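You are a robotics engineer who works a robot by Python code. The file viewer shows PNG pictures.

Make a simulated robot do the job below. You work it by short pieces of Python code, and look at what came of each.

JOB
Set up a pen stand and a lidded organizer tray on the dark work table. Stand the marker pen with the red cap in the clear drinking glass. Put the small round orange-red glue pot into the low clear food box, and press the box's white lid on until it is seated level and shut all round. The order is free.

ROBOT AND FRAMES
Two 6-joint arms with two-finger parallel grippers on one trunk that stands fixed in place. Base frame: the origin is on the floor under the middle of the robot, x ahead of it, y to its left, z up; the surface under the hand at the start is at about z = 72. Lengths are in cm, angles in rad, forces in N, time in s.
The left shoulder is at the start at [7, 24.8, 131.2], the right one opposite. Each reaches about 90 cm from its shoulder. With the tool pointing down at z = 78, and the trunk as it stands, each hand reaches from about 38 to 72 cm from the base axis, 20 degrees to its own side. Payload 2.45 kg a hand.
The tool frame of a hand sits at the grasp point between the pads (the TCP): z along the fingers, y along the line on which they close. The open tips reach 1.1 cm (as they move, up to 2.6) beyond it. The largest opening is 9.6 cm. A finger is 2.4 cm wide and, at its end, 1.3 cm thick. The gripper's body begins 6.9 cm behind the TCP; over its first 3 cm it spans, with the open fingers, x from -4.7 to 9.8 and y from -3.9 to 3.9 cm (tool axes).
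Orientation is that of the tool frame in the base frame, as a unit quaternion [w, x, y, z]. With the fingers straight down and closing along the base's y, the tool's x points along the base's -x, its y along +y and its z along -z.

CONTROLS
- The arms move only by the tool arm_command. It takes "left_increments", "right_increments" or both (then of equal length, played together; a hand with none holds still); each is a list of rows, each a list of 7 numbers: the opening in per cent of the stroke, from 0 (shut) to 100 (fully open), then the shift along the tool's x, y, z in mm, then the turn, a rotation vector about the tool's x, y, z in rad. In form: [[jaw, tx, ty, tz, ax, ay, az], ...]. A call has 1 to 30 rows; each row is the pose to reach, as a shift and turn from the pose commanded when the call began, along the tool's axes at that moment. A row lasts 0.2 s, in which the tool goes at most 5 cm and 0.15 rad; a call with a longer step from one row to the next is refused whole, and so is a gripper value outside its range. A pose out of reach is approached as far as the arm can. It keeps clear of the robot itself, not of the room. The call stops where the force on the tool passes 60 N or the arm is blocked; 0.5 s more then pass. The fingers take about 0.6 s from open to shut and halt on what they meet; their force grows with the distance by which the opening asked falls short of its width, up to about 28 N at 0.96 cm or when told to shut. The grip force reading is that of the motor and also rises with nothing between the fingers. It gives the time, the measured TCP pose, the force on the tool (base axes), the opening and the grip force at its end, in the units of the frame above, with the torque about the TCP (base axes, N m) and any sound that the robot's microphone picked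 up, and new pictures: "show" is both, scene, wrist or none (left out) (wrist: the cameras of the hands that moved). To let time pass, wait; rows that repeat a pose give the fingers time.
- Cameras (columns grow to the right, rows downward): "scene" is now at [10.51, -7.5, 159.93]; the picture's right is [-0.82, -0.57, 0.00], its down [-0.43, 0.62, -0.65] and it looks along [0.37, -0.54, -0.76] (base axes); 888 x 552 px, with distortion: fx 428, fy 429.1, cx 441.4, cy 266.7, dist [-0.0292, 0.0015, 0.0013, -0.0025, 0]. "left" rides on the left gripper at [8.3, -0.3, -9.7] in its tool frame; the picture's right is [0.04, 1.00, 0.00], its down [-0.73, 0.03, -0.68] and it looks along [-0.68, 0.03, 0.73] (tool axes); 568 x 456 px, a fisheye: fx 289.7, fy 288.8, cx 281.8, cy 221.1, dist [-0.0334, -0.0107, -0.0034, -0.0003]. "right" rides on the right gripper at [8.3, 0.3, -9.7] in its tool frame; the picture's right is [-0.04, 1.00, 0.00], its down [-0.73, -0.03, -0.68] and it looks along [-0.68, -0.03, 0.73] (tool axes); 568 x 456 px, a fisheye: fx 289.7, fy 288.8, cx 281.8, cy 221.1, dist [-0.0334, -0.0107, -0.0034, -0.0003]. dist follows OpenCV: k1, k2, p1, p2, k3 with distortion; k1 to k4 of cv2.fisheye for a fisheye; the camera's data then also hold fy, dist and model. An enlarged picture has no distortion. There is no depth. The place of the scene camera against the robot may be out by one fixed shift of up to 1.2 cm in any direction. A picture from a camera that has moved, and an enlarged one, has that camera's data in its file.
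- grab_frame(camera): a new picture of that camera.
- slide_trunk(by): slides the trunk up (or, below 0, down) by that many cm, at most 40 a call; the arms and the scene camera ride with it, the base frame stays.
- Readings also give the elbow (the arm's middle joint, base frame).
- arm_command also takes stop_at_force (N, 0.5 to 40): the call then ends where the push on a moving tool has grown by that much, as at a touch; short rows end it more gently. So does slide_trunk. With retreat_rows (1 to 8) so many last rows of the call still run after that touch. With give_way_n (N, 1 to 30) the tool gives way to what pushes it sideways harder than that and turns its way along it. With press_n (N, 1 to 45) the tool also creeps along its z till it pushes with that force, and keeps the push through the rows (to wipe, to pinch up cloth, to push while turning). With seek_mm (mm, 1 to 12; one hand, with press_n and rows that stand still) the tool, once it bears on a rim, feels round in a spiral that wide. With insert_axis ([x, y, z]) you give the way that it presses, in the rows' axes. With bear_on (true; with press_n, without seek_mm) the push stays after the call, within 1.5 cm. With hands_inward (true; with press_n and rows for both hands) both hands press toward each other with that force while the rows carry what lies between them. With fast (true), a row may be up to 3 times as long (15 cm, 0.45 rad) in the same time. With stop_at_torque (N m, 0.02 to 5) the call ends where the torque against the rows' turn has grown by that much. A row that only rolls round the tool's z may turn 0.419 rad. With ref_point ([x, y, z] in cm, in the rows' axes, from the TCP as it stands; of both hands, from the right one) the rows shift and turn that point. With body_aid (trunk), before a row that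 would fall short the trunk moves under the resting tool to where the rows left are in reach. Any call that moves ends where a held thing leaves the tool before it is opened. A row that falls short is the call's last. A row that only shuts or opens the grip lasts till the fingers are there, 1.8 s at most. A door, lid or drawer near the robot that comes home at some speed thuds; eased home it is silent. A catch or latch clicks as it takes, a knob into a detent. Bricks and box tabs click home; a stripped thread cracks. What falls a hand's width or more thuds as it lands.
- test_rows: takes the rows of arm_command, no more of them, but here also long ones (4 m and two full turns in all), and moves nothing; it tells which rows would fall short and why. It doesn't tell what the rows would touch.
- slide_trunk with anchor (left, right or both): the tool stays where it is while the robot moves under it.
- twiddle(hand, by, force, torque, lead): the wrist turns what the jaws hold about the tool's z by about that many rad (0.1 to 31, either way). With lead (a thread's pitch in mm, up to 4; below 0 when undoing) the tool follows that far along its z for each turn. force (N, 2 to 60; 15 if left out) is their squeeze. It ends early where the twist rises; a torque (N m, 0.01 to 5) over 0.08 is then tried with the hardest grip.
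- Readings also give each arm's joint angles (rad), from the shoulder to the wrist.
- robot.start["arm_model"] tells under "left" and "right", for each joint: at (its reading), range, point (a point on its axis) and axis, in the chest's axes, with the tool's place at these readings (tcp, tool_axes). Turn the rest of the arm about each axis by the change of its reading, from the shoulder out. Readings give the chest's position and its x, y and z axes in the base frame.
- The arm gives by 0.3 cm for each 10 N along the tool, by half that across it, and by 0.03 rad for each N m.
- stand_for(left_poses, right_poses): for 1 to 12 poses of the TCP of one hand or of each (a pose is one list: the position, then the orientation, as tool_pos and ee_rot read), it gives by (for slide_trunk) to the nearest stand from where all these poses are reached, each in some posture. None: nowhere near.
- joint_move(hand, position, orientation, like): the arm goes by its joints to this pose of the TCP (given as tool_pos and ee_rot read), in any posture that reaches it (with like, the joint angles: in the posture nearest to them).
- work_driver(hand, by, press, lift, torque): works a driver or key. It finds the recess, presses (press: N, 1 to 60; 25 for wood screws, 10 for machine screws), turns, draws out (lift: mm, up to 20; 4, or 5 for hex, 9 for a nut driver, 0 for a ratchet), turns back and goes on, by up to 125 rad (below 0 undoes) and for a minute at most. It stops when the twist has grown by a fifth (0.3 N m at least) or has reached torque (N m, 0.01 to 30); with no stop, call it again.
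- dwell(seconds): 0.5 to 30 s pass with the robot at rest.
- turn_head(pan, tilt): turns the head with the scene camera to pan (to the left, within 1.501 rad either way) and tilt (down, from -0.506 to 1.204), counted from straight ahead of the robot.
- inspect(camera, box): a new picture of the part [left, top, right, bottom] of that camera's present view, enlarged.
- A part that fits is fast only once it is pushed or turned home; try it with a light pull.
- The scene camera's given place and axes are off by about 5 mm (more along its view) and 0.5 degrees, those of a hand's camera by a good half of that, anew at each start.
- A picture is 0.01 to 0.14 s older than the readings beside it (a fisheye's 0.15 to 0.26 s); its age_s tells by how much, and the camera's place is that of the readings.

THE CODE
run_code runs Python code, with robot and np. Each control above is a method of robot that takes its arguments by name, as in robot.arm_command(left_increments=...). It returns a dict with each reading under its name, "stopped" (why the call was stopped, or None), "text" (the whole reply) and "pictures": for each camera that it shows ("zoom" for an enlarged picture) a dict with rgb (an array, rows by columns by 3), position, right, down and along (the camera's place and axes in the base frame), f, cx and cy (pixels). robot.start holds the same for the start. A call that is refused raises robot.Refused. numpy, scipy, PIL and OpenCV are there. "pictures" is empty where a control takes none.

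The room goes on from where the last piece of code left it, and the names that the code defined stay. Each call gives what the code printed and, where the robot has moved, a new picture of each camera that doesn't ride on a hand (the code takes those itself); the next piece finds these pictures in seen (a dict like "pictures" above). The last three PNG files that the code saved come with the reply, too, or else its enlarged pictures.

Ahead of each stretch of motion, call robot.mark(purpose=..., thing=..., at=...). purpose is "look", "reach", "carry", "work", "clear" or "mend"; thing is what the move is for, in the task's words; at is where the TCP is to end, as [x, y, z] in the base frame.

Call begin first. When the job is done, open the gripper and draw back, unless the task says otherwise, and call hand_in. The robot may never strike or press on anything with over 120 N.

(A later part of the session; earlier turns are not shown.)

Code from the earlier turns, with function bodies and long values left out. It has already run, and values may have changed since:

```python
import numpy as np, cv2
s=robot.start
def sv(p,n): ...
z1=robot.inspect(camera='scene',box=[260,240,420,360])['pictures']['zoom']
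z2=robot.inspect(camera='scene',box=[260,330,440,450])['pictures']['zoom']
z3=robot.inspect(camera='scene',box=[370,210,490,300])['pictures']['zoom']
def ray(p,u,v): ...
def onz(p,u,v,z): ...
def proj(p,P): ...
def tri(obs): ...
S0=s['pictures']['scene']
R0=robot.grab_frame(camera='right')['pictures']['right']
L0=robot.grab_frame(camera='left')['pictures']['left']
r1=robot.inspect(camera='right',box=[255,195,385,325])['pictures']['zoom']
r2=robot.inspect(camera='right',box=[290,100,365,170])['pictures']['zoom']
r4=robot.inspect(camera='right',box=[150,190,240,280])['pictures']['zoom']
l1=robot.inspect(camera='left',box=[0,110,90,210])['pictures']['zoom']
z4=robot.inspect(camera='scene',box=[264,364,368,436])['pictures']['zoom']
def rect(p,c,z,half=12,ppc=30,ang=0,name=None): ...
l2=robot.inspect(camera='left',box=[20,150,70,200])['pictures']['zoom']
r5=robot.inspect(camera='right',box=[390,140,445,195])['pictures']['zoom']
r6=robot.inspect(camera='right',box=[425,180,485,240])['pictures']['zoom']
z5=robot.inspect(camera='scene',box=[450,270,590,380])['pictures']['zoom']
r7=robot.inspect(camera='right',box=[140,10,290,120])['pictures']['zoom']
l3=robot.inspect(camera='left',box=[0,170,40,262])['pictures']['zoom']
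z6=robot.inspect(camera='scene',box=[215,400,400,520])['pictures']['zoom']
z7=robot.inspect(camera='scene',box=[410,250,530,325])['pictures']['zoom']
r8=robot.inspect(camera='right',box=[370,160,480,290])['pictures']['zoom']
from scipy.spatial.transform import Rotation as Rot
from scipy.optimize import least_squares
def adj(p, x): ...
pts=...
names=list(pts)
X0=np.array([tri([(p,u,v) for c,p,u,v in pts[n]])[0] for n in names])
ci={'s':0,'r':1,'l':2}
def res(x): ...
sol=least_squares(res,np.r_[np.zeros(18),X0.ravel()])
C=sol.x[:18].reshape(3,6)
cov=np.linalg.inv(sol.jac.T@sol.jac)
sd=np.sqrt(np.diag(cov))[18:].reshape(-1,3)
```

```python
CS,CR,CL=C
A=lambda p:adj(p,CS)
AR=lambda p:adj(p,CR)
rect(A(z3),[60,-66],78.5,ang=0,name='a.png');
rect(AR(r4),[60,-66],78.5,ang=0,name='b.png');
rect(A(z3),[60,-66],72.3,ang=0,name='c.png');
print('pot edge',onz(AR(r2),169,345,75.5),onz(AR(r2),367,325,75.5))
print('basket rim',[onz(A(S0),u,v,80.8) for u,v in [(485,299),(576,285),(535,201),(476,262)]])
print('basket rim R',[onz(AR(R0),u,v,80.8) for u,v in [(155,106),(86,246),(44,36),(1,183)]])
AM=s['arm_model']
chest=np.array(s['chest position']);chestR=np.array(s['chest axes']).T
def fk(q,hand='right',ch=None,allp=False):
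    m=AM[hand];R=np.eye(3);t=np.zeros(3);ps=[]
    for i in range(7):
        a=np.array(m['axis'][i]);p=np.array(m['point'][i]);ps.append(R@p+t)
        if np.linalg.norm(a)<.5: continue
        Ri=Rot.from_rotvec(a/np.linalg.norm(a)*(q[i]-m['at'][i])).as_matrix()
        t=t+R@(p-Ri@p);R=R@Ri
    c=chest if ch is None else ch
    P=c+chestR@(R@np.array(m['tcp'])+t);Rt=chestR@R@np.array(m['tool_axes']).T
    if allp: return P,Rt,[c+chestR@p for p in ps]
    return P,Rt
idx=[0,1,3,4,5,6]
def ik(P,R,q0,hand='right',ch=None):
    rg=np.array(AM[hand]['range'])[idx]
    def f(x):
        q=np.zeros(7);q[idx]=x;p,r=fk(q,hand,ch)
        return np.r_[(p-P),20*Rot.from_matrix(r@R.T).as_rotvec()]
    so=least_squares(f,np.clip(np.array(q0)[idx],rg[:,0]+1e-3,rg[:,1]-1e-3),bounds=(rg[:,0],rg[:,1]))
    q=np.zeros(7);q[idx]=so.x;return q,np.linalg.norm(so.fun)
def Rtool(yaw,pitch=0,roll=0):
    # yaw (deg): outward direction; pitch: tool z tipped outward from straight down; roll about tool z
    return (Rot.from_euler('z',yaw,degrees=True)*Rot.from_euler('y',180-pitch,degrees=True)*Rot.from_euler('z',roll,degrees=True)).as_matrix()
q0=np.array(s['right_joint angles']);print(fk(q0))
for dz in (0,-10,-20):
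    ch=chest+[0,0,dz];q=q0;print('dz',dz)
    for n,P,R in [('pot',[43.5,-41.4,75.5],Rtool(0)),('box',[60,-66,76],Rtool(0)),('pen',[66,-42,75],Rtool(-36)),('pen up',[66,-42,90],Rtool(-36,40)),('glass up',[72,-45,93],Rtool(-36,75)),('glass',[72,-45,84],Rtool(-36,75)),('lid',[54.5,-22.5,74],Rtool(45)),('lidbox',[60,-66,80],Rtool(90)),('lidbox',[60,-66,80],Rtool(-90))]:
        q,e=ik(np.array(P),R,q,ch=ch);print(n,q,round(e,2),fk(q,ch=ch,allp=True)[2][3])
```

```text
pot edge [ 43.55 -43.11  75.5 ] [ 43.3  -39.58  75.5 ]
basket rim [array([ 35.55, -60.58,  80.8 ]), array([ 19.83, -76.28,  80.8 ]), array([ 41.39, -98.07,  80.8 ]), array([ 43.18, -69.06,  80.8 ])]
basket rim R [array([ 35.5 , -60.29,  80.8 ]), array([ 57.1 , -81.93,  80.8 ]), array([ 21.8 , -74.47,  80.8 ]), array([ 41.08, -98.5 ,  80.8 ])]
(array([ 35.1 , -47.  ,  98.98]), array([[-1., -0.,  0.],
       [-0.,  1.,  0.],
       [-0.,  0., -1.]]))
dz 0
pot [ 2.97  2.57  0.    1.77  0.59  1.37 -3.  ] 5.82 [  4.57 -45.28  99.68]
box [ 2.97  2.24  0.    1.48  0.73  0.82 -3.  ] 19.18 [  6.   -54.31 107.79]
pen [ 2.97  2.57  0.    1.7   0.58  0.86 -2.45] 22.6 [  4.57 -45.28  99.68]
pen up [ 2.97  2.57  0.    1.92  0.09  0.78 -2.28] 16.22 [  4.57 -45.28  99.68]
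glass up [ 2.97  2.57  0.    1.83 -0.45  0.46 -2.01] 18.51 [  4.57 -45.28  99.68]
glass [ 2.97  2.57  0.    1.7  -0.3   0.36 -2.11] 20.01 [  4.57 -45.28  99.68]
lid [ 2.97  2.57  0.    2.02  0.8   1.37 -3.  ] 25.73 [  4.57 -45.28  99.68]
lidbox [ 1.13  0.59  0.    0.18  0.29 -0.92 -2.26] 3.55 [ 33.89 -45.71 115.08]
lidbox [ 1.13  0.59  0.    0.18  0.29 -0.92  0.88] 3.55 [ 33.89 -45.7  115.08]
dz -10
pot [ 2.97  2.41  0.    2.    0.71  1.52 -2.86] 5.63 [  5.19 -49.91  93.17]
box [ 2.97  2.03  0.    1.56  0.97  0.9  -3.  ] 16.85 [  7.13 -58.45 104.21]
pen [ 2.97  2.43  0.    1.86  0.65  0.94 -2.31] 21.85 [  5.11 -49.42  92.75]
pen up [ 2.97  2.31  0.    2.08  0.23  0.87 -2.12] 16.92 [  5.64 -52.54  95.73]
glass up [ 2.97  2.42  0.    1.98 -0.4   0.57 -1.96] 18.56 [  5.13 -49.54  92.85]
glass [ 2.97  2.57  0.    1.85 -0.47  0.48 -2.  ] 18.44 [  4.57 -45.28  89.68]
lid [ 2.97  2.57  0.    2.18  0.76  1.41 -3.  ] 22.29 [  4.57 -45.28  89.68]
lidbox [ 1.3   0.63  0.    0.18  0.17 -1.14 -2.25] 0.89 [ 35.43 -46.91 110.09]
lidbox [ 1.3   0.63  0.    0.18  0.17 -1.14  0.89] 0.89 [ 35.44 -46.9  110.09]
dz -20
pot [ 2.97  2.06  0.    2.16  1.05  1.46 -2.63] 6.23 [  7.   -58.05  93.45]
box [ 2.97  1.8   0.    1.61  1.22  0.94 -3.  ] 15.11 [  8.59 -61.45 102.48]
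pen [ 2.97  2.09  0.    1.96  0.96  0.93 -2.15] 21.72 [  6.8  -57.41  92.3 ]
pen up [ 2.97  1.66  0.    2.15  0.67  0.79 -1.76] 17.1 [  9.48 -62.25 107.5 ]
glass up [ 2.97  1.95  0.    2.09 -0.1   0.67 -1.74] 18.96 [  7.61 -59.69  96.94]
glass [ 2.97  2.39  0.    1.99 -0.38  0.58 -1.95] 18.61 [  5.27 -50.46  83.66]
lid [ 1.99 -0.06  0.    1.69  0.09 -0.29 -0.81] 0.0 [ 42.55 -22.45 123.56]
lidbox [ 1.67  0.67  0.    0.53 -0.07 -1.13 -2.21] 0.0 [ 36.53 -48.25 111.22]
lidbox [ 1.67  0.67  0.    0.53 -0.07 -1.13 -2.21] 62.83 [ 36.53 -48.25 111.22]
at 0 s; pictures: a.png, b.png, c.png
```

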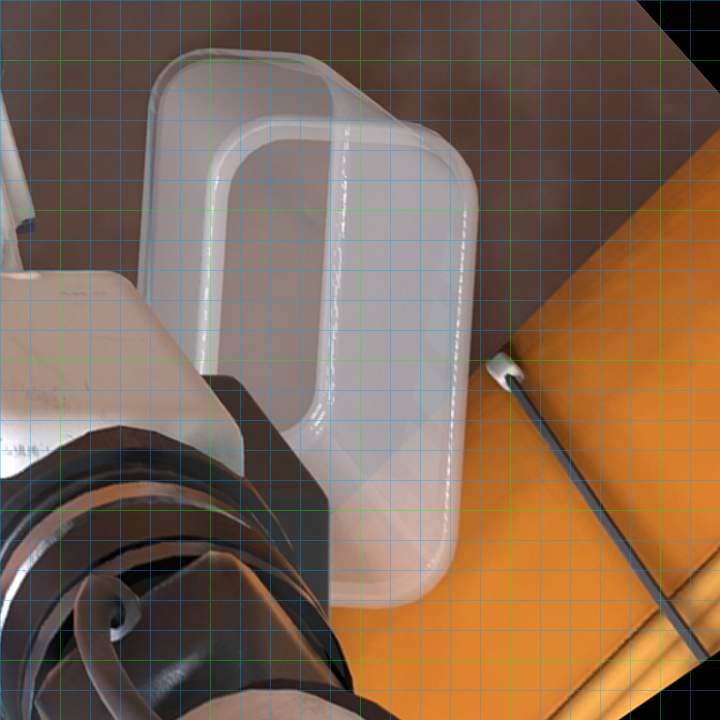

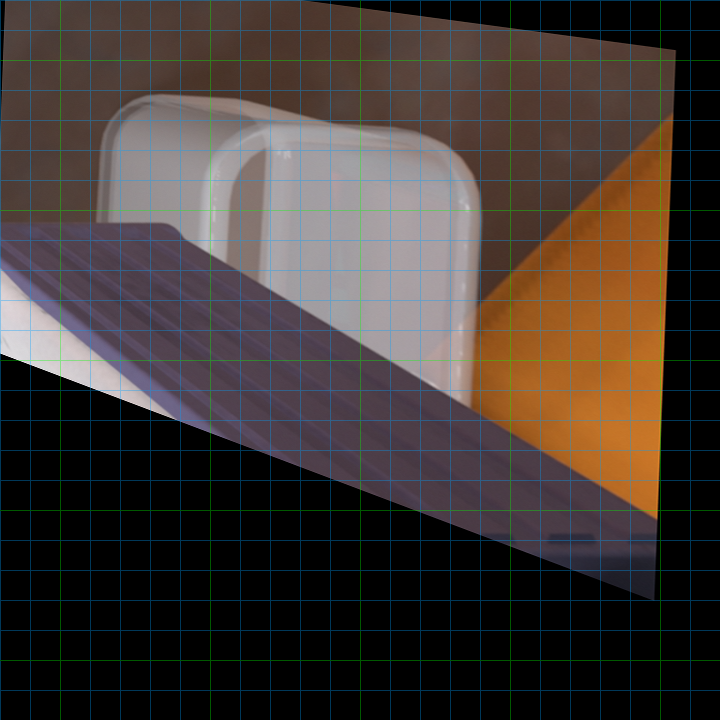

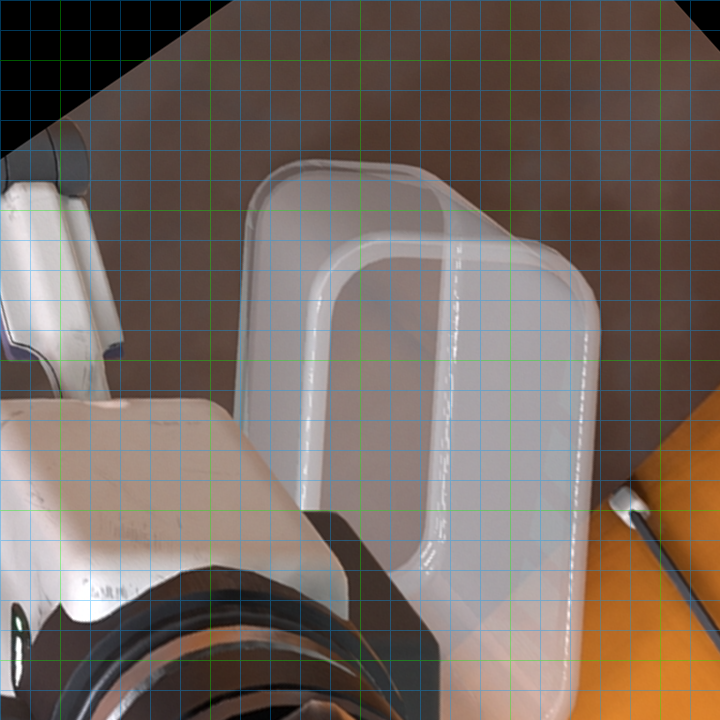

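```python
def quat(R):
    x,y,z,w=Rot.from_matrix(R).as_quat();return [float(w),float(x),float(y),float(z)]
def Rq(q): return Rot.from_quat([q[1],q[2],q[3],q[0]]).as_matrix()
rng=np.random.default_rng(0)
def allik(P,R,ch=None,n=14,hand='right'):
    out=[];rg=np.array(AM[hand]['range'])
    for k in range(n):
        q,e=ik(np.array(P,float),R,rng.uniform(rg[:,0],rg[:,1]),hand,ch)
        if e<.05 and all(np.abs(q-o).max()>.05 for o in out): out.append(q)
    return out
print('now',allik([35.1,-47,98.98],Rtool(0),n=30))
poses=[('pot',[43.5,-41.4,75.5],Rtool(0)),('box',[59,-66,76],Rtool(-93)),('pen',[66,-42,75],Rtool(-36)),('pen up',[66,-42,90],Rtool(-36,40)),('glass up',[72,-45,93],Rtool(-36,75)),('glass',[72,-45,84],Rtool(-36,75)),('lid',[54.5,-22.5,74],Rtool(45)),('lidbox',[59,-66,80],Rtool(-93)),('lidbox hi',[59,-66,88],Rtool(-93))]
for dz in (-15,-22):
    ch=chest+[0,0,dz];q=np.array([1.9,.5,0,1.6,0,-.3,0]);print('dz',dz)
    for n,P,R in poses:
        q,e=ik(np.array(P),R,q,ch=ch);print(n,q,round(e,2),fk(q,ch=ch,allp=True)[2][3])
print(robot.stand_for(right_poses=[list(map(float,P))+quat(R) for n,P,R in poses])['text'])
```

```text
now [array([ 2.69,  1.49,  0.  ,  2.18,  1.36,  1.16, -2.47]), array([ 2.69,  1.49,  0.  ,  2.18, -1.78, -1.16,  0.67])]
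dz -15
pot [ 2.    0.59  0.    1.92 -1.51 -0.23  0.96] 0.0 [ 36.74 -45.64 126.39]
box [ 1.31  0.64  0.    0.18  0.17 -1.18  0.94] 0.15 [ 35.34 -47.25 105.56]
pen [ 1.65  0.29  0.    0.88 -0.03 -0.76  0.36] 0.0 [ 43.11 -35.61 115.99]
pen up [ 2.13  0.26  0.    1.7  -2.18 -0.45  2.46] 0.0 [ 39.47 -34.41 132.82]
glass up [ 1.94  0.21  0.    1.59 -2.63 -1.04  2.9 ] 0.0 [ 42.39 -32.73 126.55]
glass [ 1.71  0.19  0.    1.41 -2.64 -1.06  2.97] 0.0 [ 43.99 -31.79 118.23]
lid [ 1.87 -0.04  0.    1.64 -2.86  0.21  2.12] 1.08 [ 43.81 -23.35 124.24]
lidbox [ 1.56  0.67  0.    0.49  0.01 -1.07  0.95] 0.0 [ 36.46 -48.09 112.85]
lidbox hi [ 1.83  0.7   0.    0.69 -0.19 -1.09  1.02] 0.0 [ 35.47 -49.16 120.5 ]
dz -22
pot [ 2.22  0.66  0.    2.02 -1.35 -0.39  0.77] 0.0 [ 32.44 -47.97 124.66]
box [ 1.67  0.68  0.    0.59 -0.08 -1.06  0.98] 0.0 [ 36.26 -48.58 109.19]
pen [ 1.83  0.31  0.    1.03 -0.11 -0.79  0.4 ] 0.0 [ 42.39 -36.27 115.35]
pen up [ 2.29  0.27  0.    1.74 -1.93 -0.43  2.18] 0.0 [ 36.35 -34.76 130.72]
glass up [ 2.11  0.23  0.    1.68 -2.6  -0.99  2.82] 0.0 [ 40.03 -33.31 125.31]
glass [ 1.89  0.21  0.    1.56 -2.64 -1.05  2.92] 0.0 [ 42.89 -32.54 117.79]
lid [ 2.04 -0.04  0.    1.76 -2.86  0.26  2.13] 1.29 [ 41.85 -23.13 123.53]
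lidbox [ 1.8   0.7   0.    0.68 -0.17 -1.08  1.01] 0.0 [ 35.65 -49.06 112.73]
lidbox hi [ 1.99  0.72  0.    0.74 -0.29 -1.17  1.07] 0.0 [ 34.13 -49.49 117.97]
by: None
at 0 s; pictures: scene
```

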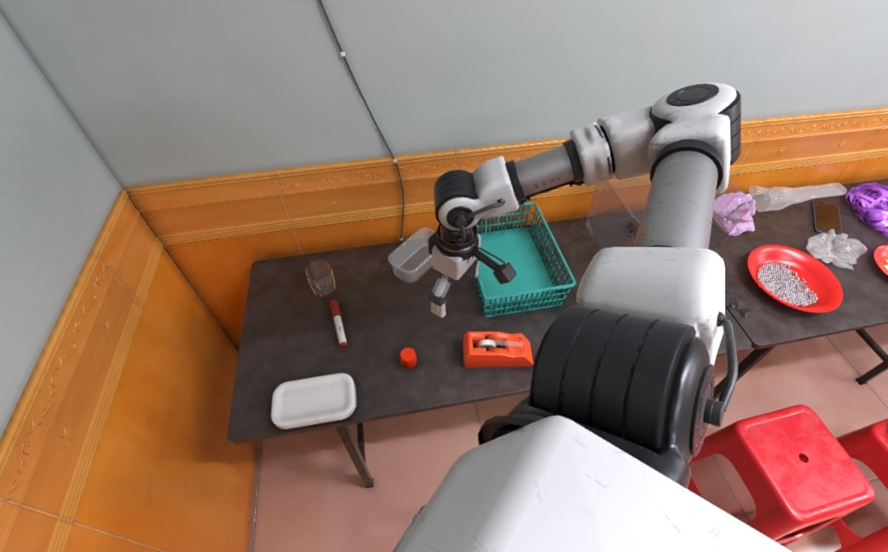

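```python
for n,P,R in poses: print(n,robot.stand_for(right_poses=[list(map(float,P))+quat(R)])['text'])
def row(P0,R0_,P,R,jaw):
    return [float(jaw)]+list(map(float,10*R0_.T@(np.array(P)-P0)))+list(map(float,Rot.from_matrix(R0_.T@R).as_rotvec()))
Pc=np.array(s['right_tool_pos']);Rc=Rq(s['right_ee_rot'])
for tgt in [([43.5,-41.4,98],0),([43.5,-41.4,85],0),([43.5,-41.4,76],0),([43.5,-41.4,76],-60),([43.5,-41.4,76],60)]:
    print(tgt,robot.test_rows(right_increments=[row(Pc,Rc,tgt[0],Rtool(tgt[1]),100)])['text'])
```

```text
pot by: 0.0
box by: None
pen by: -30.0
pen up by: 0.0
glass up by: -10.0
glass by: -20.0
lid by: -10.0
lidbox by: None
lidbox hi by: None
([43.5, -41.4, 98], 0) every row is in reach
([43.5, -41.4, 85], 0) every row is in reach
([43.5, -41.4, 76], 0) every row is in reach
([43.5, -41.4, 76], -60) every row is in reach
([43.5, -41.4, 76], 60) every row is in reach
at 0 s; pictures: scene
```

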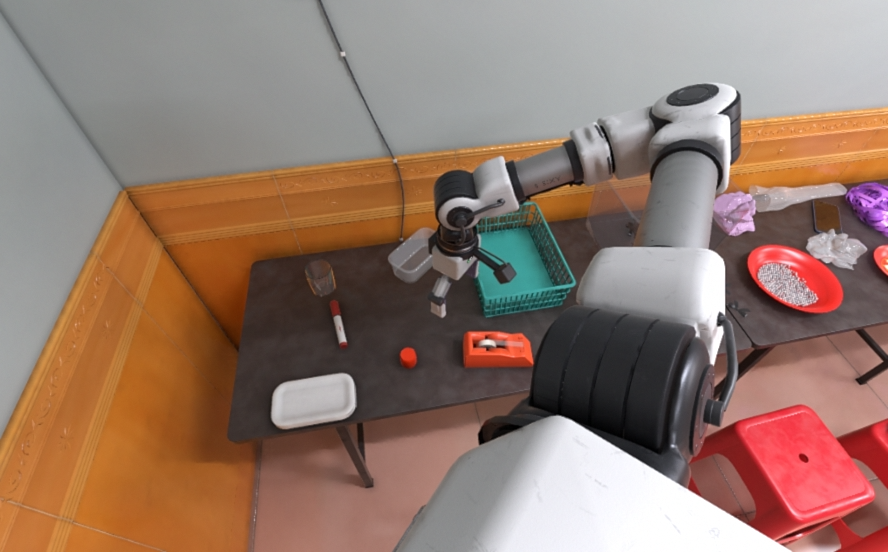

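```python
def sf(P,R): return robot.stand_for(right_poses=[list(map(float,P))+quat(R)])['text']
for P in ([59,-66,79],[59,-62,79],[57,-63,79],[55,-61,79],[52,-58,79]):
    print(P,[ (y,sf(P,Rtool(y))) for y in (-93,-40,0,87)],[ (p,sf(P,Rtool(-40,p))) for p in (5,10,15,25)])
print(robot.test_rows(right_increments=[row(Pc,Rc,[43.5,-41.4,85],Rtool(-40),100),row(Pc,Rc,[59,-66,79],Rtool(-93),100)])['text'])
for dz in (-15,-20,-25,-30,-35,-40):
    q,e=ik(np.array([59,-66,79.]),Rtool(-93),[1.7,.6,0,.8,0,-1,1],ch=chest+[0,0,dz]);ps=fk(q,ch=chest+[0,0,dz],allp=True)[2]
    print(dz,q,e,np.linalg.norm(ps[5]-ps[1]))
for e4 in (0.035,.1,.2,.3,.4,.5,.6,.7,.8):
    q[3]=e4;ps=fk(q,allp=True)[2];print(e4,np.linalg.norm(ps[5]-ps[1]))
```

```text
[59, -66, 79] [(-93, 'by: None'), (-40, 'by: None'), (0, 'by: None'), (87, 'by: None')] [(5, 'by: -30.0'), (10, 'by: -30.0'), (15, 'by: -30.0'), (25, 'by: -30.0')]
[59, -62, 79] [(-93, 'by: -30.0'), (-40, 'by: -30.0'), (0, 'by: -30.0'), (87, 'by: -30.0')] [(5, 'by: -30.0'), (10, 'by: -30.0'), (15, 'by: -30.0'), (25, 'by: -30.0')]
[57, -63, 79] [(-93, 'by: -30.0'), (-40, 'by: -30.0'), (0, 'by: -30.0'), (87, 'by: -30.0')] [(5, 'by: -30.0'), (10, 'by: -30.0'), (15, 'by: -30.0'), (25, 'by: -30.0')]
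[55, -61, 79] [(-93, 'by: -30.0'), (-40, 'by: -30.0'), (0, 'by: -30.0'), (87, 'by: -30.0')] [(5, 'by: -30.0'), (10, 'by: -30.0'), (15, 'by: -30.0'), (25, 'by: -20.0')]
[52, -58, 79] [(-93, 'by: -30.0'), (-40, 'by: -30.0'), (0, 'by: -30.0'), (87, 'by: -30.0')] [(5, 'by: -20.0'), (10, 'by: -20.0'), (15, 'by: -10.0'), (25, 'by: -10.0')]
right hand would fall short: row 2 (row 2: joint 4 at its end (1 is at the shoulder); short by 18.0 cm and 0.559 rad; the last pose is in reach with the trunk moved by -15.0 cm; with body_aid the robot looks for a place from which the rows are in reach)
-15 [ 1.51  0.66  0.    0.44  0.04 -1.08  0.94] 4.454527792837719e-12 68.39026670672217
-20 [ 1.71  0.69  0.    0.62 -0.1  -1.06  0.99] 3.278035487131843e-14 67.35174588418798
-25 [ 1.85  0.71  0.    0.7  -0.21 -1.09  1.03] 5.38314380434687e-14 66.67303318968551
-30 [ 1.97  0.72  0.    0.74 -0.28 -1.16  1.06] 5.3030228542587e-14 66.36522000144932
-35 [ 2.06  0.71  0.    0.73 -0.33 -1.24  1.08] 7.016906080546924e-11 66.43348724991351
-40 [ 2.12  0.7   0.    0.68 -0.36 -1.35  1.08] 1.6095823400483297e-14 66.87669658358016
0.035 68.7919917876017
0.1 68.91830202990259
0.2 68.97171330499643
0.3 68.85423477288252
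0.4 68.56616775931138
0.5 68.10825141205375
0.6 67.48166138563491
0.7 66.68800778414712
0.8 65.72933241749959
at 0 s; pictures: scene
```

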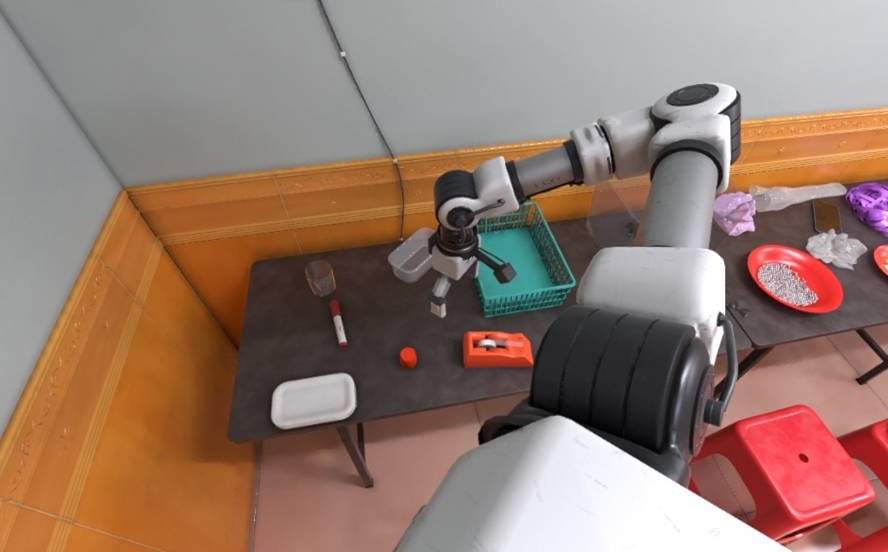

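```python
qt,e=ik(np.array([43.5,-41.4,99.5]),Rtool(-3),[2.22,.66,0,2.02,-1.35,-.39,.77]);print(qt,e)
for t in np.linspace(0,1,9):
    P,R,ps=fk(q0+(qt-q0)*t,allp=True);print(P,R[:,2],ps[3])
print('left wall floor line',[onz(L0,u,v,0) for u,v in [(200,145),(282,63),(360,6)]])
print('scene wall floor',[onz(A(z6),u,v,0) for u,v in [(222,190),(187,540)]])
q=qt;ch=chest+[0,0,-24]
for P in ([43.5,-41.4,75.6],[43.5,-41.4,80],[46,-45,85],[52,-55,86],[59,-65,85],[59,-65,76]):
    q,e=ik(np.array(P),Rtool(-3),q,ch=ch);print(P,q,round(e,2))
```

```text
[ 2.28  0.68  0.    2.04 -1.31 -0.44  0.78] 5.259405655323371e-13
[ 35.1  -47.    98.98] [ 0.  0. -1.] [ 10.6  -62.34 131.7 ]
[ 41.9  -50.66 100.71] [ 0.3  -0.16 -0.94] [ 12.44 -61.94 134.97]
[ 48.03 -51.08 103.82] [ 0.55 -0.18 -0.81] [ 14.6  -61.12 137.97]
[ 52.34 -48.24 106.57] [ 0.72 -0.06 -0.7 ] [ 17.03 -59.92 140.66]
[ 53.95 -43.48 107.6 ] [ 0.74  0.14 -0.66] [ 19.68 -58.32 142.99]
[ 52.7  -38.91 106.51] [ 0.62  0.32 -0.71] [ 22.48 -56.36 144.9 ]
[ 49.39 -36.58 103.91] [ 0.4   0.38 -0.83] [ 25.36 -54.06 146.38]
[ 45.68 -37.55 101.13] [ 0.16  0.27 -0.95] [ 28.25 -51.44 147.4 ]
[ 43.5 -41.4  99.5] [-0. -0. -1.] [ 31.08 -48.52 147.96]
left wall floor line [array([93.53, -8.22,  0.  ]), array([57.68, 25.5 ,  0.  ]), array([31.34, 52.15,  0.  ])]
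scene wall floor [array([ 96.8 , -12.27,   0.  ]), array([78.94,  5.75,  0.  ])]
[43.5, -41.4, 75.6] [ 2.29  0.68  0.    2.04 -1.31 -0.44  0.78] 0.0
[43.5, -41.4, 80] [ 2.42  0.72  0.    2.08 -1.22 -0.55  0.7 ] 0.0
[46, -45, 85] [ 2.54  0.77  0.    1.95 -1.04 -0.73  0.45] 0.0
[52, -55, 86] [ 2.41  0.8   0.    1.52 -0.77 -0.88  0.01] 0.0
[59, -65, 85] [ 2.    0.71  0.    0.8  -0.31 -1.13 -0.48] 0.0
[59, -65, 76] [ 1.78  0.69  0.    0.71 -0.15 -1.02 -0.55] 0.0
at 0 s; pictures: none, as the robot has not moved
```

```python
robot.mark(purpose='reach',thing='glue pot',at=[43.5,-41.4,75.6])
r=robot.joint_move(hand='right',position=[43.5,-41.4,99.5],orientation=quat(Rtool(-3)),like=list(map(float,qt)))
print(r['text'])
if r['stopped'] is None and np.linalg.norm(np.array(r['right_tool_pos'])-[43.5,-41.4,99.5])<1.5:
    h1=robot.grab_frame(camera='right')['pictures']['right']
    r=robot.slide_trunk(by=-14);print(r['text'])
    h2=robot.grab_frame(camera='right')['pictures']['right'];sv(h1,'a.png');sv(h2,'b.png')
```

```text
time: 4.4
left_tool_pos: [44.67, 24.75, 98.67]
left_ee_rot: [-0.001, 0.0, 1.0, 0.001]
left_force: [0.3, -0.6, 1.2]
left_wrist_torque: [0.01, 0.02, 0.01]
left_finger_gap: 9.62
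left_grasp_force: 0.1
left_joint angles: [2.187, 0.0, 0.0, 2.131, -0.017, -0.054, 0.017]
left_elbow: [39.57, 24.82, 150.48]
right_tool_pos: [43.53, -41.39, 99.53]
right_ee_rot: [0.0, 0.025, 1.0, -0.001]
right_force: [0.3, 0.2, 0.3]
right_wrist_torque: [0.02, -0.03, -0.02]
right_finger_gap: 9.6
right_grasp_force: 0.0
right_joint angles: [2.297, 0.691, 0.0, 2.058, -1.347, -0.45, 0.817]
right_elbow: [30.8, -48.81, 147.85]
trunk travel left (down, up): [-79.7, 4.3]
chest position: [0.37, -0.25, 131.19]
chest axes: [[1.0, 0.0, -0.0036], [0.0, 1.0, 0.001], [0.0036, -0.001, 1.0]]
head pan, tilt: [-0.965, 0.855]
time: 6.7
left_tool_pos: [44.53, 24.68, 84.71]
left_ee_rot: [-0.001, 0.0, 1.0, 0.001]
left_force: [-0.3, 0.8, 0.1]
left_wrist_torque: [-0.01, 0.0, 0.0]
left_finger_gap: 9.62
left_grasp_force: 0.1
left_joint angles: [2.189, 0.0, 0.0, 2.131, -0.014, -0.054, 0.014]
left_elbow: [39.59, 24.85, 136.33]
right_tool_pos: [43.46, -41.38, 85.57]
right_ee_rot: [0.0, 0.025, 1.0, -0.001]
right_force: [0.2, -0.8, 0.6]
right_wrist_torque: [0.01, -0.04, 0.0]
right_finger_gap: 9.6
right_grasp_force: 0.1
right_joint angles: [2.299, 0.691, 0.0, 2.059, -1.344, -0.45, 0.815]
right_elbow: [30.9, -48.75, 134.22]
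trunk travel left (down, up): [-65.7, 18.3]
chest position: [0.41, -0.14, 117.24]
chest axes: [[1.0, 0.0, -0.0035], [0.0, 1.0, 0.001], [0.0035, -0.001, 1.0]]
head pan, tilt: [-0.965, 0.855]
at 7 s; pictures: scene, a.png, b.png
```

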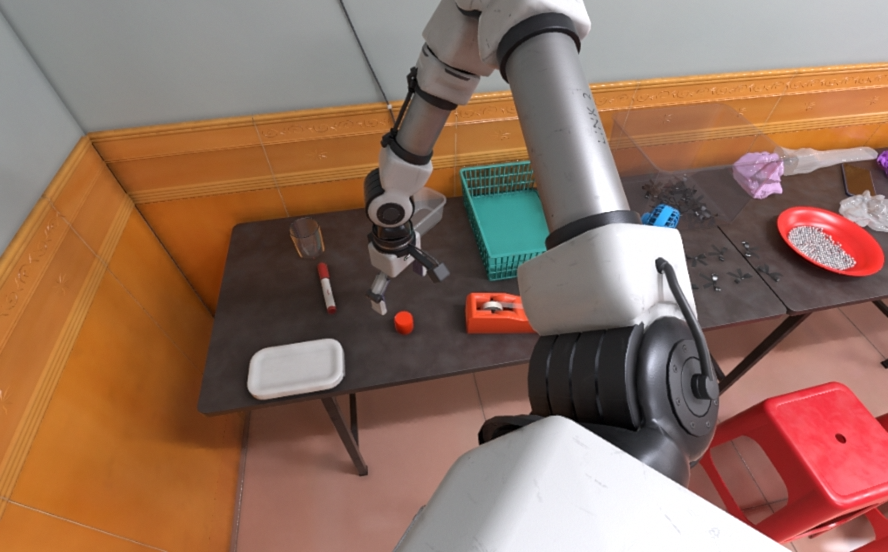

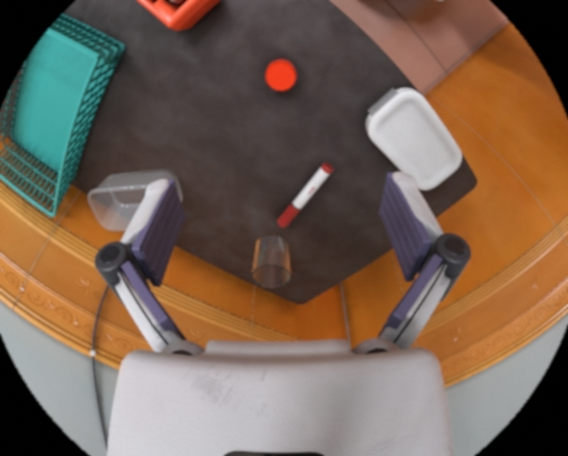

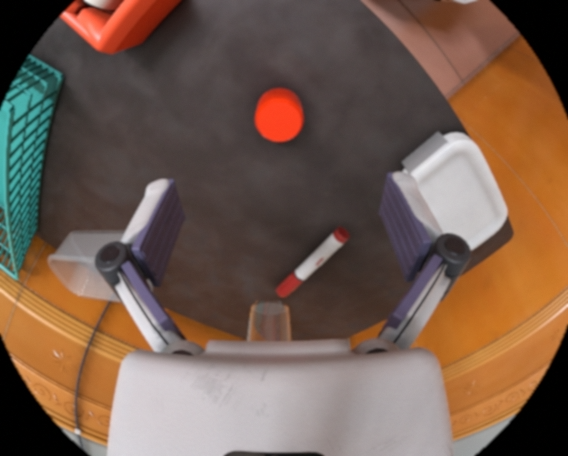

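```python
def zoom(cam,box,n=None):
    p=robot.inspect(camera=cam,box=[int(b) for b in box])['pictures']['zoom']
    if n: sv(p,n)
    return p
p1=zoom('right',[240,75,320,155],'a.png')
p2=zoom('right',[395,120,475,190],'b.png')
p3=zoom('right',[265,215,360,310],'c.png')
```

```text
at 7 s; pictures: a.png, b.png, c.png
```

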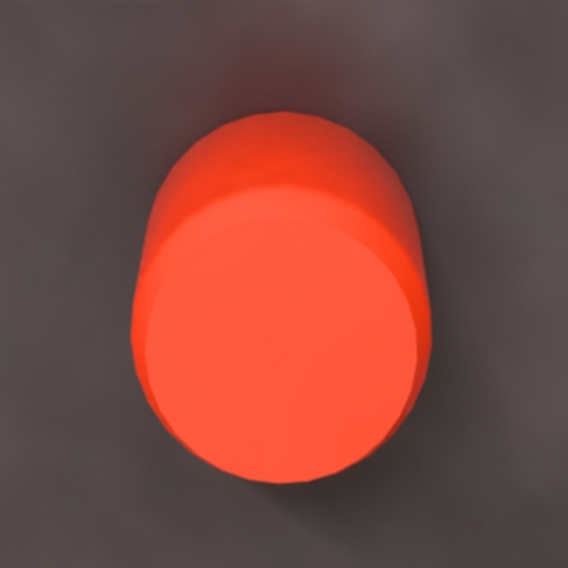

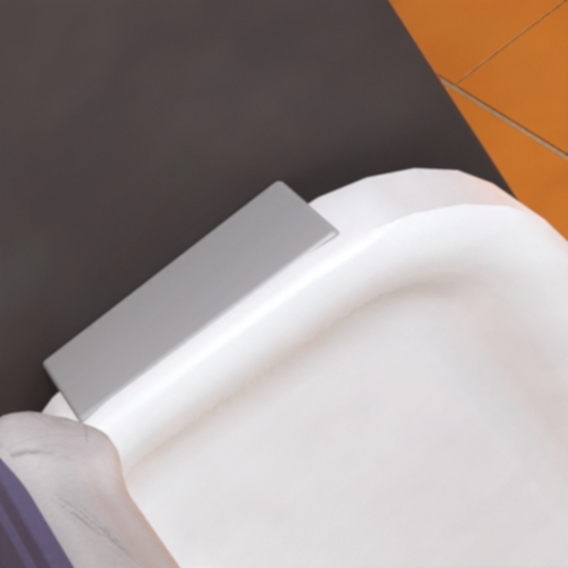

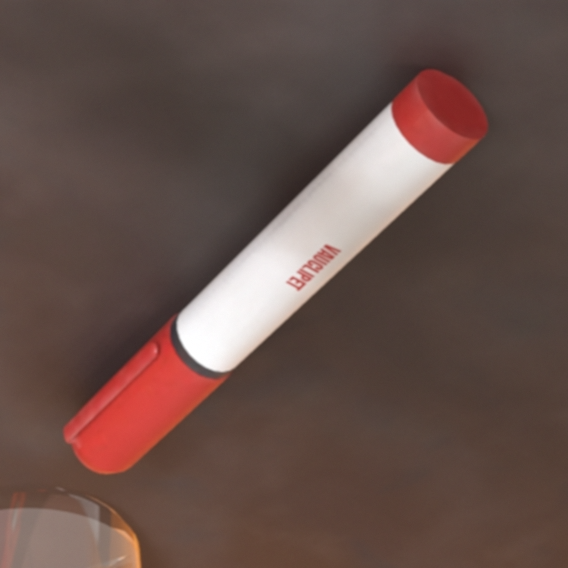

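```python
S1=robot.grab_frame(camera='scene')['pictures']['scene']
L1=robot.grab_frame(camera='left')['pictures']['left'];sv(L1,'a.png')
p4=zoom('scene',[240,332,352,404],'b.png')
uv=proj(L1,[54.5,-21.5,74])[0];print(uv)
p5=zoom('right',[420,140,520,255],'c.png')
```

```text
[ -8.71 209.7 ]
at 7 s; pictures: a.png, b.png, c.png
```

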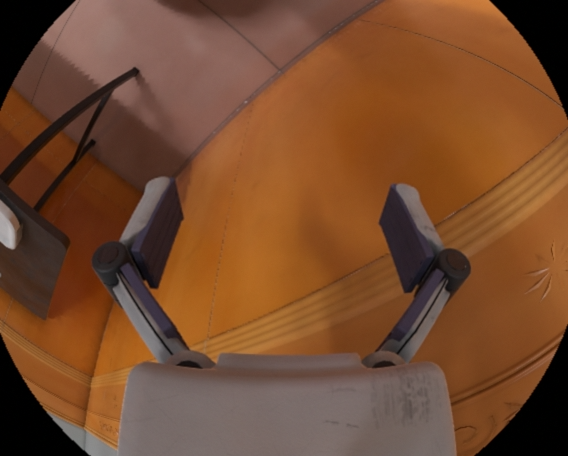

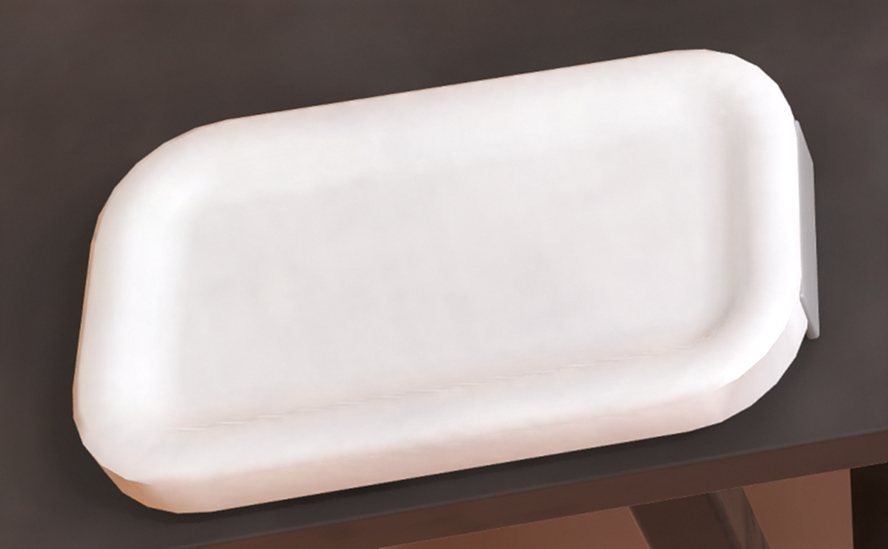

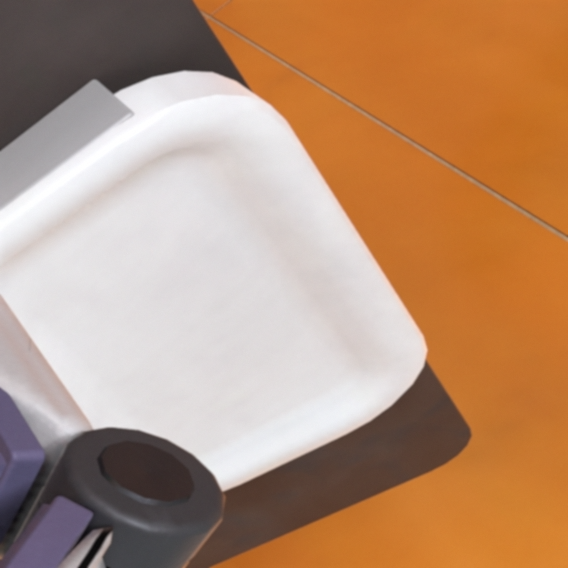

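```python
pts['pot']+= [('r',p1,281,349)]
pts['butt']+=[('r',p3,453,104)]
pts['tab1']+=[('r',p2,279,181),('s',p4,818,337)]
pts['tab2']+=[('r',p2,43,364),('s',p4,812,165)]
pts['tab1t']+=[('r',p2,339,232),('s',p4,802,298)]
pts['tab2t']=[('r',p2,80,417),('s',p4,798,122)]
pts['tcorner']+=[('r',p5,471,434)]
pts['ftab1']=[('l',l2,491,294)]
del pts['ftab1']; del pts['foot']
def BA():
    global names,C,CS,CR,CL,XP
    names=list(pts)
    X0=np.array([tri([(p,u,v) for c,p,u,v in pts[n]])[0] for n in names])
    sol=least_squares(res,np.r_[np.zeros(18),X0.ravel()])
    C=sol.x[:18].reshape(3,6);CS,CR,CL=C;print(C[:,:3],np.degrees(C[:,3:]),sol.cost)
    cov=np.linalg.inv(sol.jac.T@sol.jac);sd=np.sqrt(np.diag(cov))[18:].reshape(-1,3)
    XP=dict(zip(names,sol.x[18:].reshape(-1,3)))
    for n,e in zip(names,sd): print(n,XP[n],e)
BA()
def rr(L,W,r,n=10):
    o=[]
    for k,(sx,sy) in enumerate([(1,1),(-1,1),(-1,-1),(1,-1)]):
        for a in np.linspace(0,np.pi/2,n)+k*np.pi/2: o.append([sx*(L/2-r)+r*np.cos(a),sy*(W/2-r)+r*np.sin(a)])
    return np.array(o)
def place(o,c,yaw,z):
    R=np.array([[np.cos(yaw),-np.sin(yaw)],[np.sin(yaw),np.cos(yaw)]]);return np.c_[o@R.T+np.array(c[:2]),np.full(len(o),z)]
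rect(A(p4),[54,-22],74.8,ang=np.radians(45),name='a.png',half=10,ppc=40);
rect(AR(h1),[54,-22],74.8,ang=np.radians(45),name='b.png',half=10,ppc=40);
rect(AR(p5),[54,-22],74.8,ang=np.radians(45),name='c.png',half=10,ppc=40);
```

```text
[[-0.23  0.51 -0.84]
 [ 0.04  0.03  0.08]
 [ 0.05 -0.2   0.04]] [[-0.05 -0.16  0.23]
 [ 0.5   0.36 -0.09]
 [ 0.12  0.13  0.29]] 9.458949840192908
butt [ 57.99 -35.52  73.01] [0.23 0.18 0.26]
pot [ 43.52 -41.32  75.51] [0.18 0.18 0.27]
grim [ 74.54 -45.68  79.92] [0.31 0.21 0.28]
tab1 [ 46.07 -26.39  72.27] [0.18 0.19 0.26]
tab2 [ 49.59 -29.89  72.23] [0.2  0.18 0.27]
tab1t [ 46.09 -26.37  74.41] [0.18 0.19 0.25]
bask [ 35.27 -61.61  72.31] [0.27 0.41 0.79]
baskt [ 35.68 -61.34  80.57] [0.34 0.56 0.96]
tcorner [62.62 -6.11 71.66] [0.26 0.22 0.29]
tape [ 24.87 -58.17  76.91] [0.17 0.28 0.48]
tab2t [ 49.54 -29.89  74.32] [0.2  0.18 0.27]
at 7 s; pictures: a.png, b.png, c.png
```

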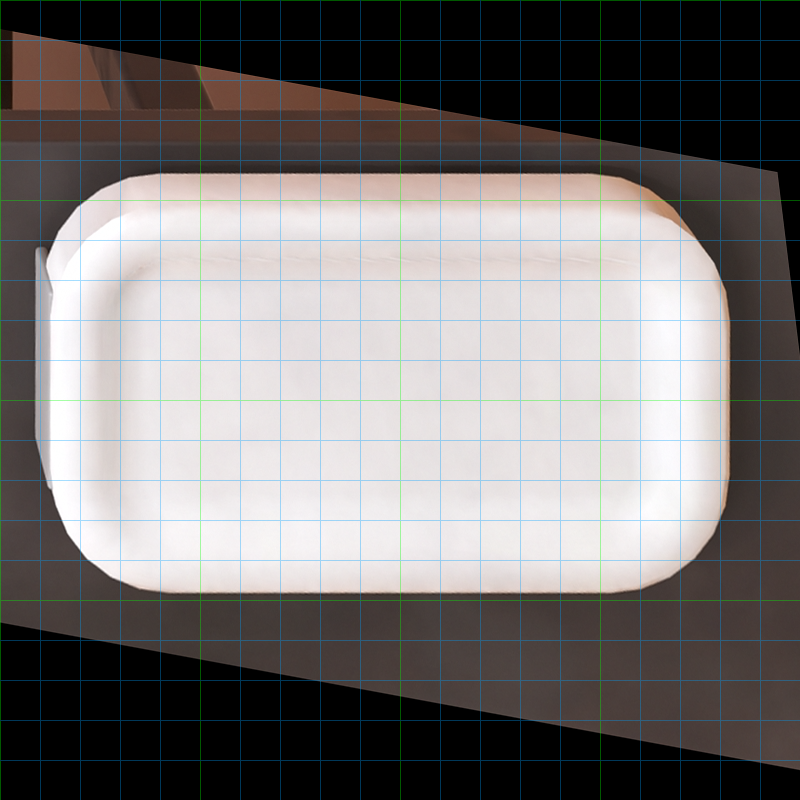

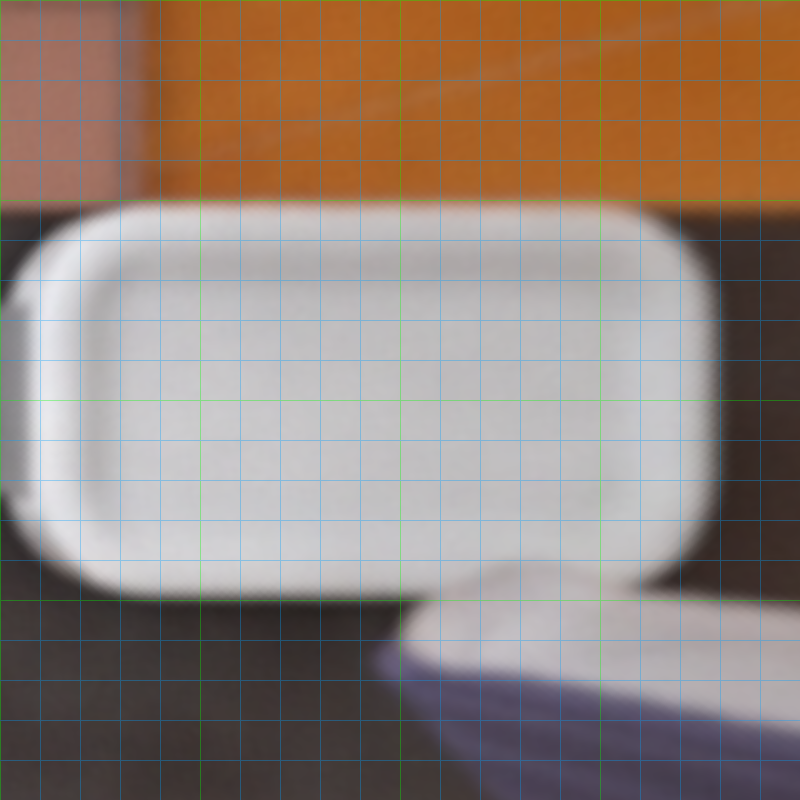

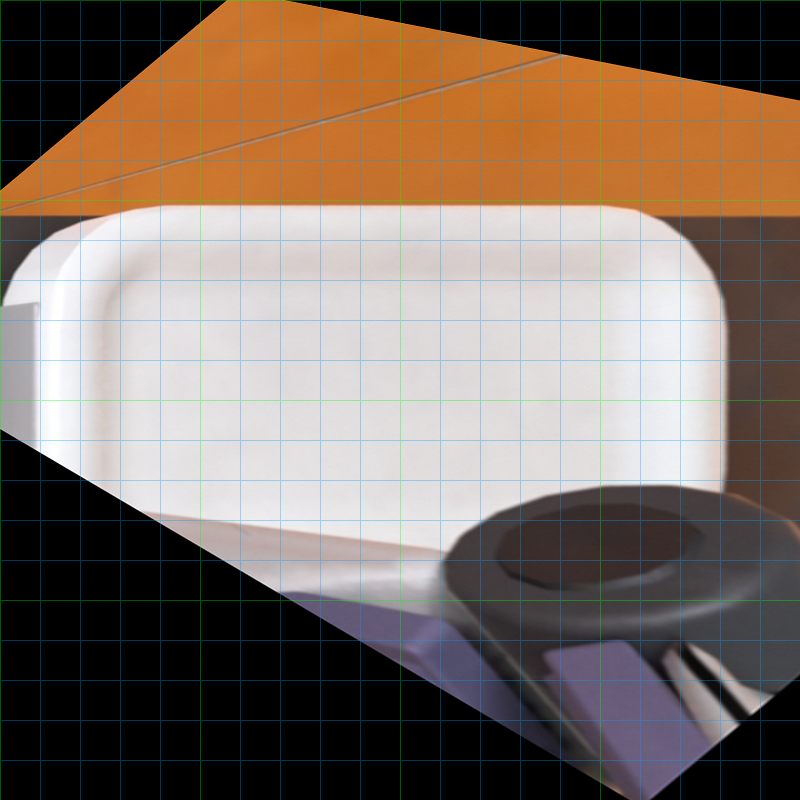

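```python
from scipy.interpolate import PchipInterpolator
from scipy.spatial.transform import Slerp
last=r
def brief(r):
    print('t',r['time'],'stopped:',r['stopped'],'pos',r['right_tool_pos'],'rot',r['right_ee_rot'],'F',r['right_force'],'T',r['right_wrist_torque'],'gap',r['right_finger_gap'],'grip',r['right_grasp_force'],'q',r['right_joint angles'],'chest',r['chest position'])
    for l in r['text'].split('\n'):
        if not l.startswith(('left_','right_','time','trunk','chest','head')): print('  >',l)
def cur(): return np.array(last['right_tool_pos']),Rq(last['right_ee_rot'])
def plan(wps,jaw,v=3.0,w=0.11,nmin=2,jaw0=None):
    P0,R0_=cur();Ps=[P0]+[np.array(p,float) for p,_ in wps];Rs=[R0_]
    for _,R in wps: Rs.append(Rs[-1] if R is None else R)
    d=[max(np.linalg.norm(Ps[i+1]-Ps[i])/v,Rot.from_matrix(Rs[i].T@Rs[i+1]).magnitude()/w,1e-3) for i in range(len(wps))]
    T=np.r_[0,np.cumsum(d)];n=int(min(30,max(nmin,np.ceil(T[-1]*1.3))))
    u=np.arange(1,n+1)/n;u=0.5*u+0.5*(1-np.cos(np.pi*u))/2;tt=np.clip(u*T[-1],0,T[-1])
    fp=PchipInterpolator(T,np.array(Ps));fr=Slerp(T,Rot.from_matrix(Rs))
    j0=jaw if jaw0 is None else jaw0
    return [row(P0,R0_,fp(t),fr(t).as_matrix(),j0+(jaw-j0)*min(1,1.5*t/T[-1])) for t in tt]
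def go(wps,jaw,v=3.0,w=0.11,nmin=2,jaw0=None,test=True,**kw):
    global last
    rows=plan(wps,jaw,v,w,nmin,jaw0)
    if test:
        t=robot.test_rows(right_increments=rows)['text']
        if 'every row is in reach' not in t: raise RuntimeError(t)
    last=robot.arm_command(right_increments=rows,**kw);brief(last);return last
def grip(jaw,n=1):
    global last
    last=robot.arm_command(right_increments=[[float(jaw),0,0,0,0,0,0]]*n);brief(last);return last
def frame(cam,n=None):
    p=robot.grab_frame(camera=cam)['pictures'][cam]
    if n: sv(p,n)
    return p
last=robot.slide_trunk(by=-10.2);brief(last)
h3=frame('right','a.png')
p6=zoom('right',[400,170,500,260],'b.png')
grip(0)
h4=frame('right','c.png')
```

```text
t 8.5 stopped: None pos [43.44, -41.28, 75.43] rot [0.0, 0.025, 1.0, -0.001] F [0.9, -0.6, 0.2] T [-0.01, 0.02, 0.03] gap 9.6 grip 0.0 q [2.299, 0.691, 0.0, 2.059, -1.344, -0.452, 0.815] chest [0.41, -0.09, 106.97]
t 9.5 stopped: None pos [43.52, -41.32, 75.39] rot [-0.002, 0.025, 1.0, 0.001] F [-0.4, 0.8, -0.4] T [0.01, 0.01, 0.01] gap 3.53 grip 27.8 q [2.299, 0.693, 0.0, 2.056, -1.33, -0.452, 0.799] chest [0.42, -0.11, 106.97]
  > right joints allow a turn about the tool's z of: [2.094, -3.84]
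at 10 s; pictures: scene, a.png, b.png, c.png
```

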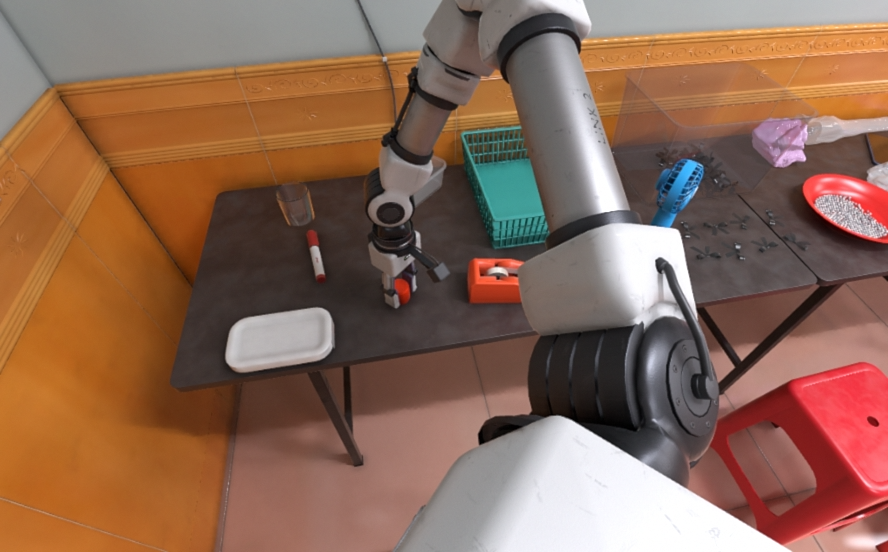

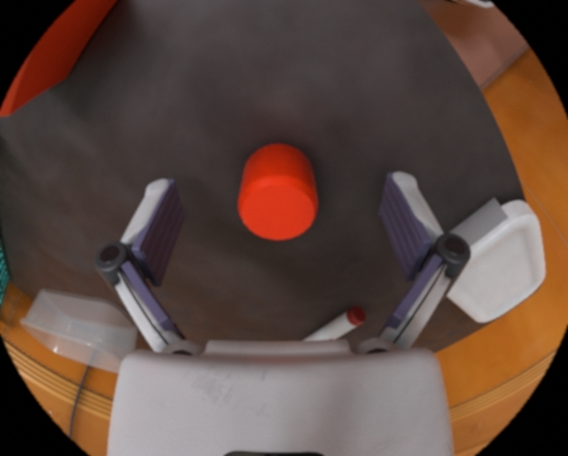

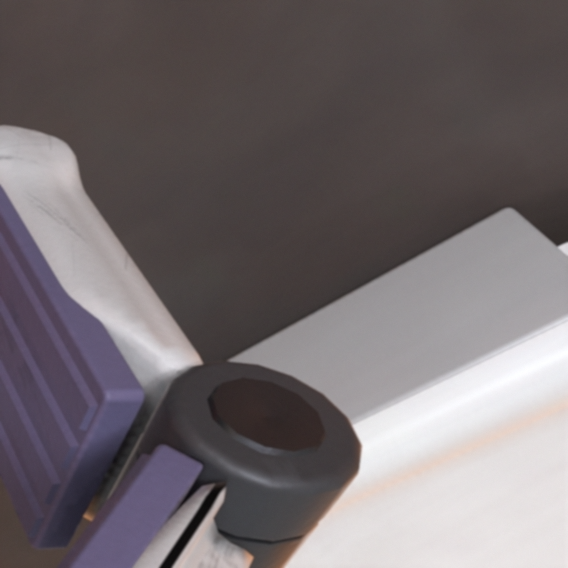

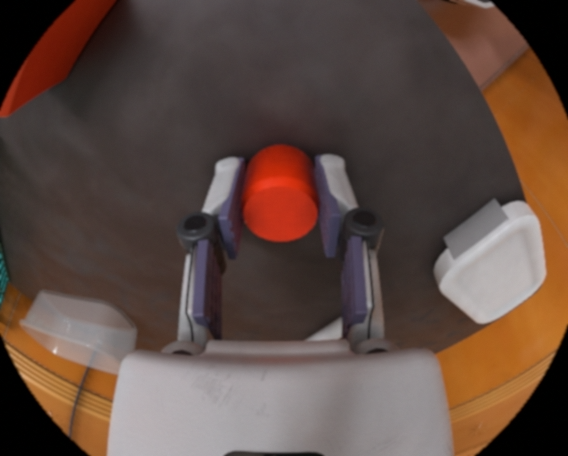

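```python
p7=zoom('right',[428,192,548,330],'a.png')
p8=zoom('right',[430,195,520,290],'b.png')
p9=zoom('scene',[220,302,342,378],'c.png')
```

```text
at 10 s; pictures: a.png, b.png, c.png
```

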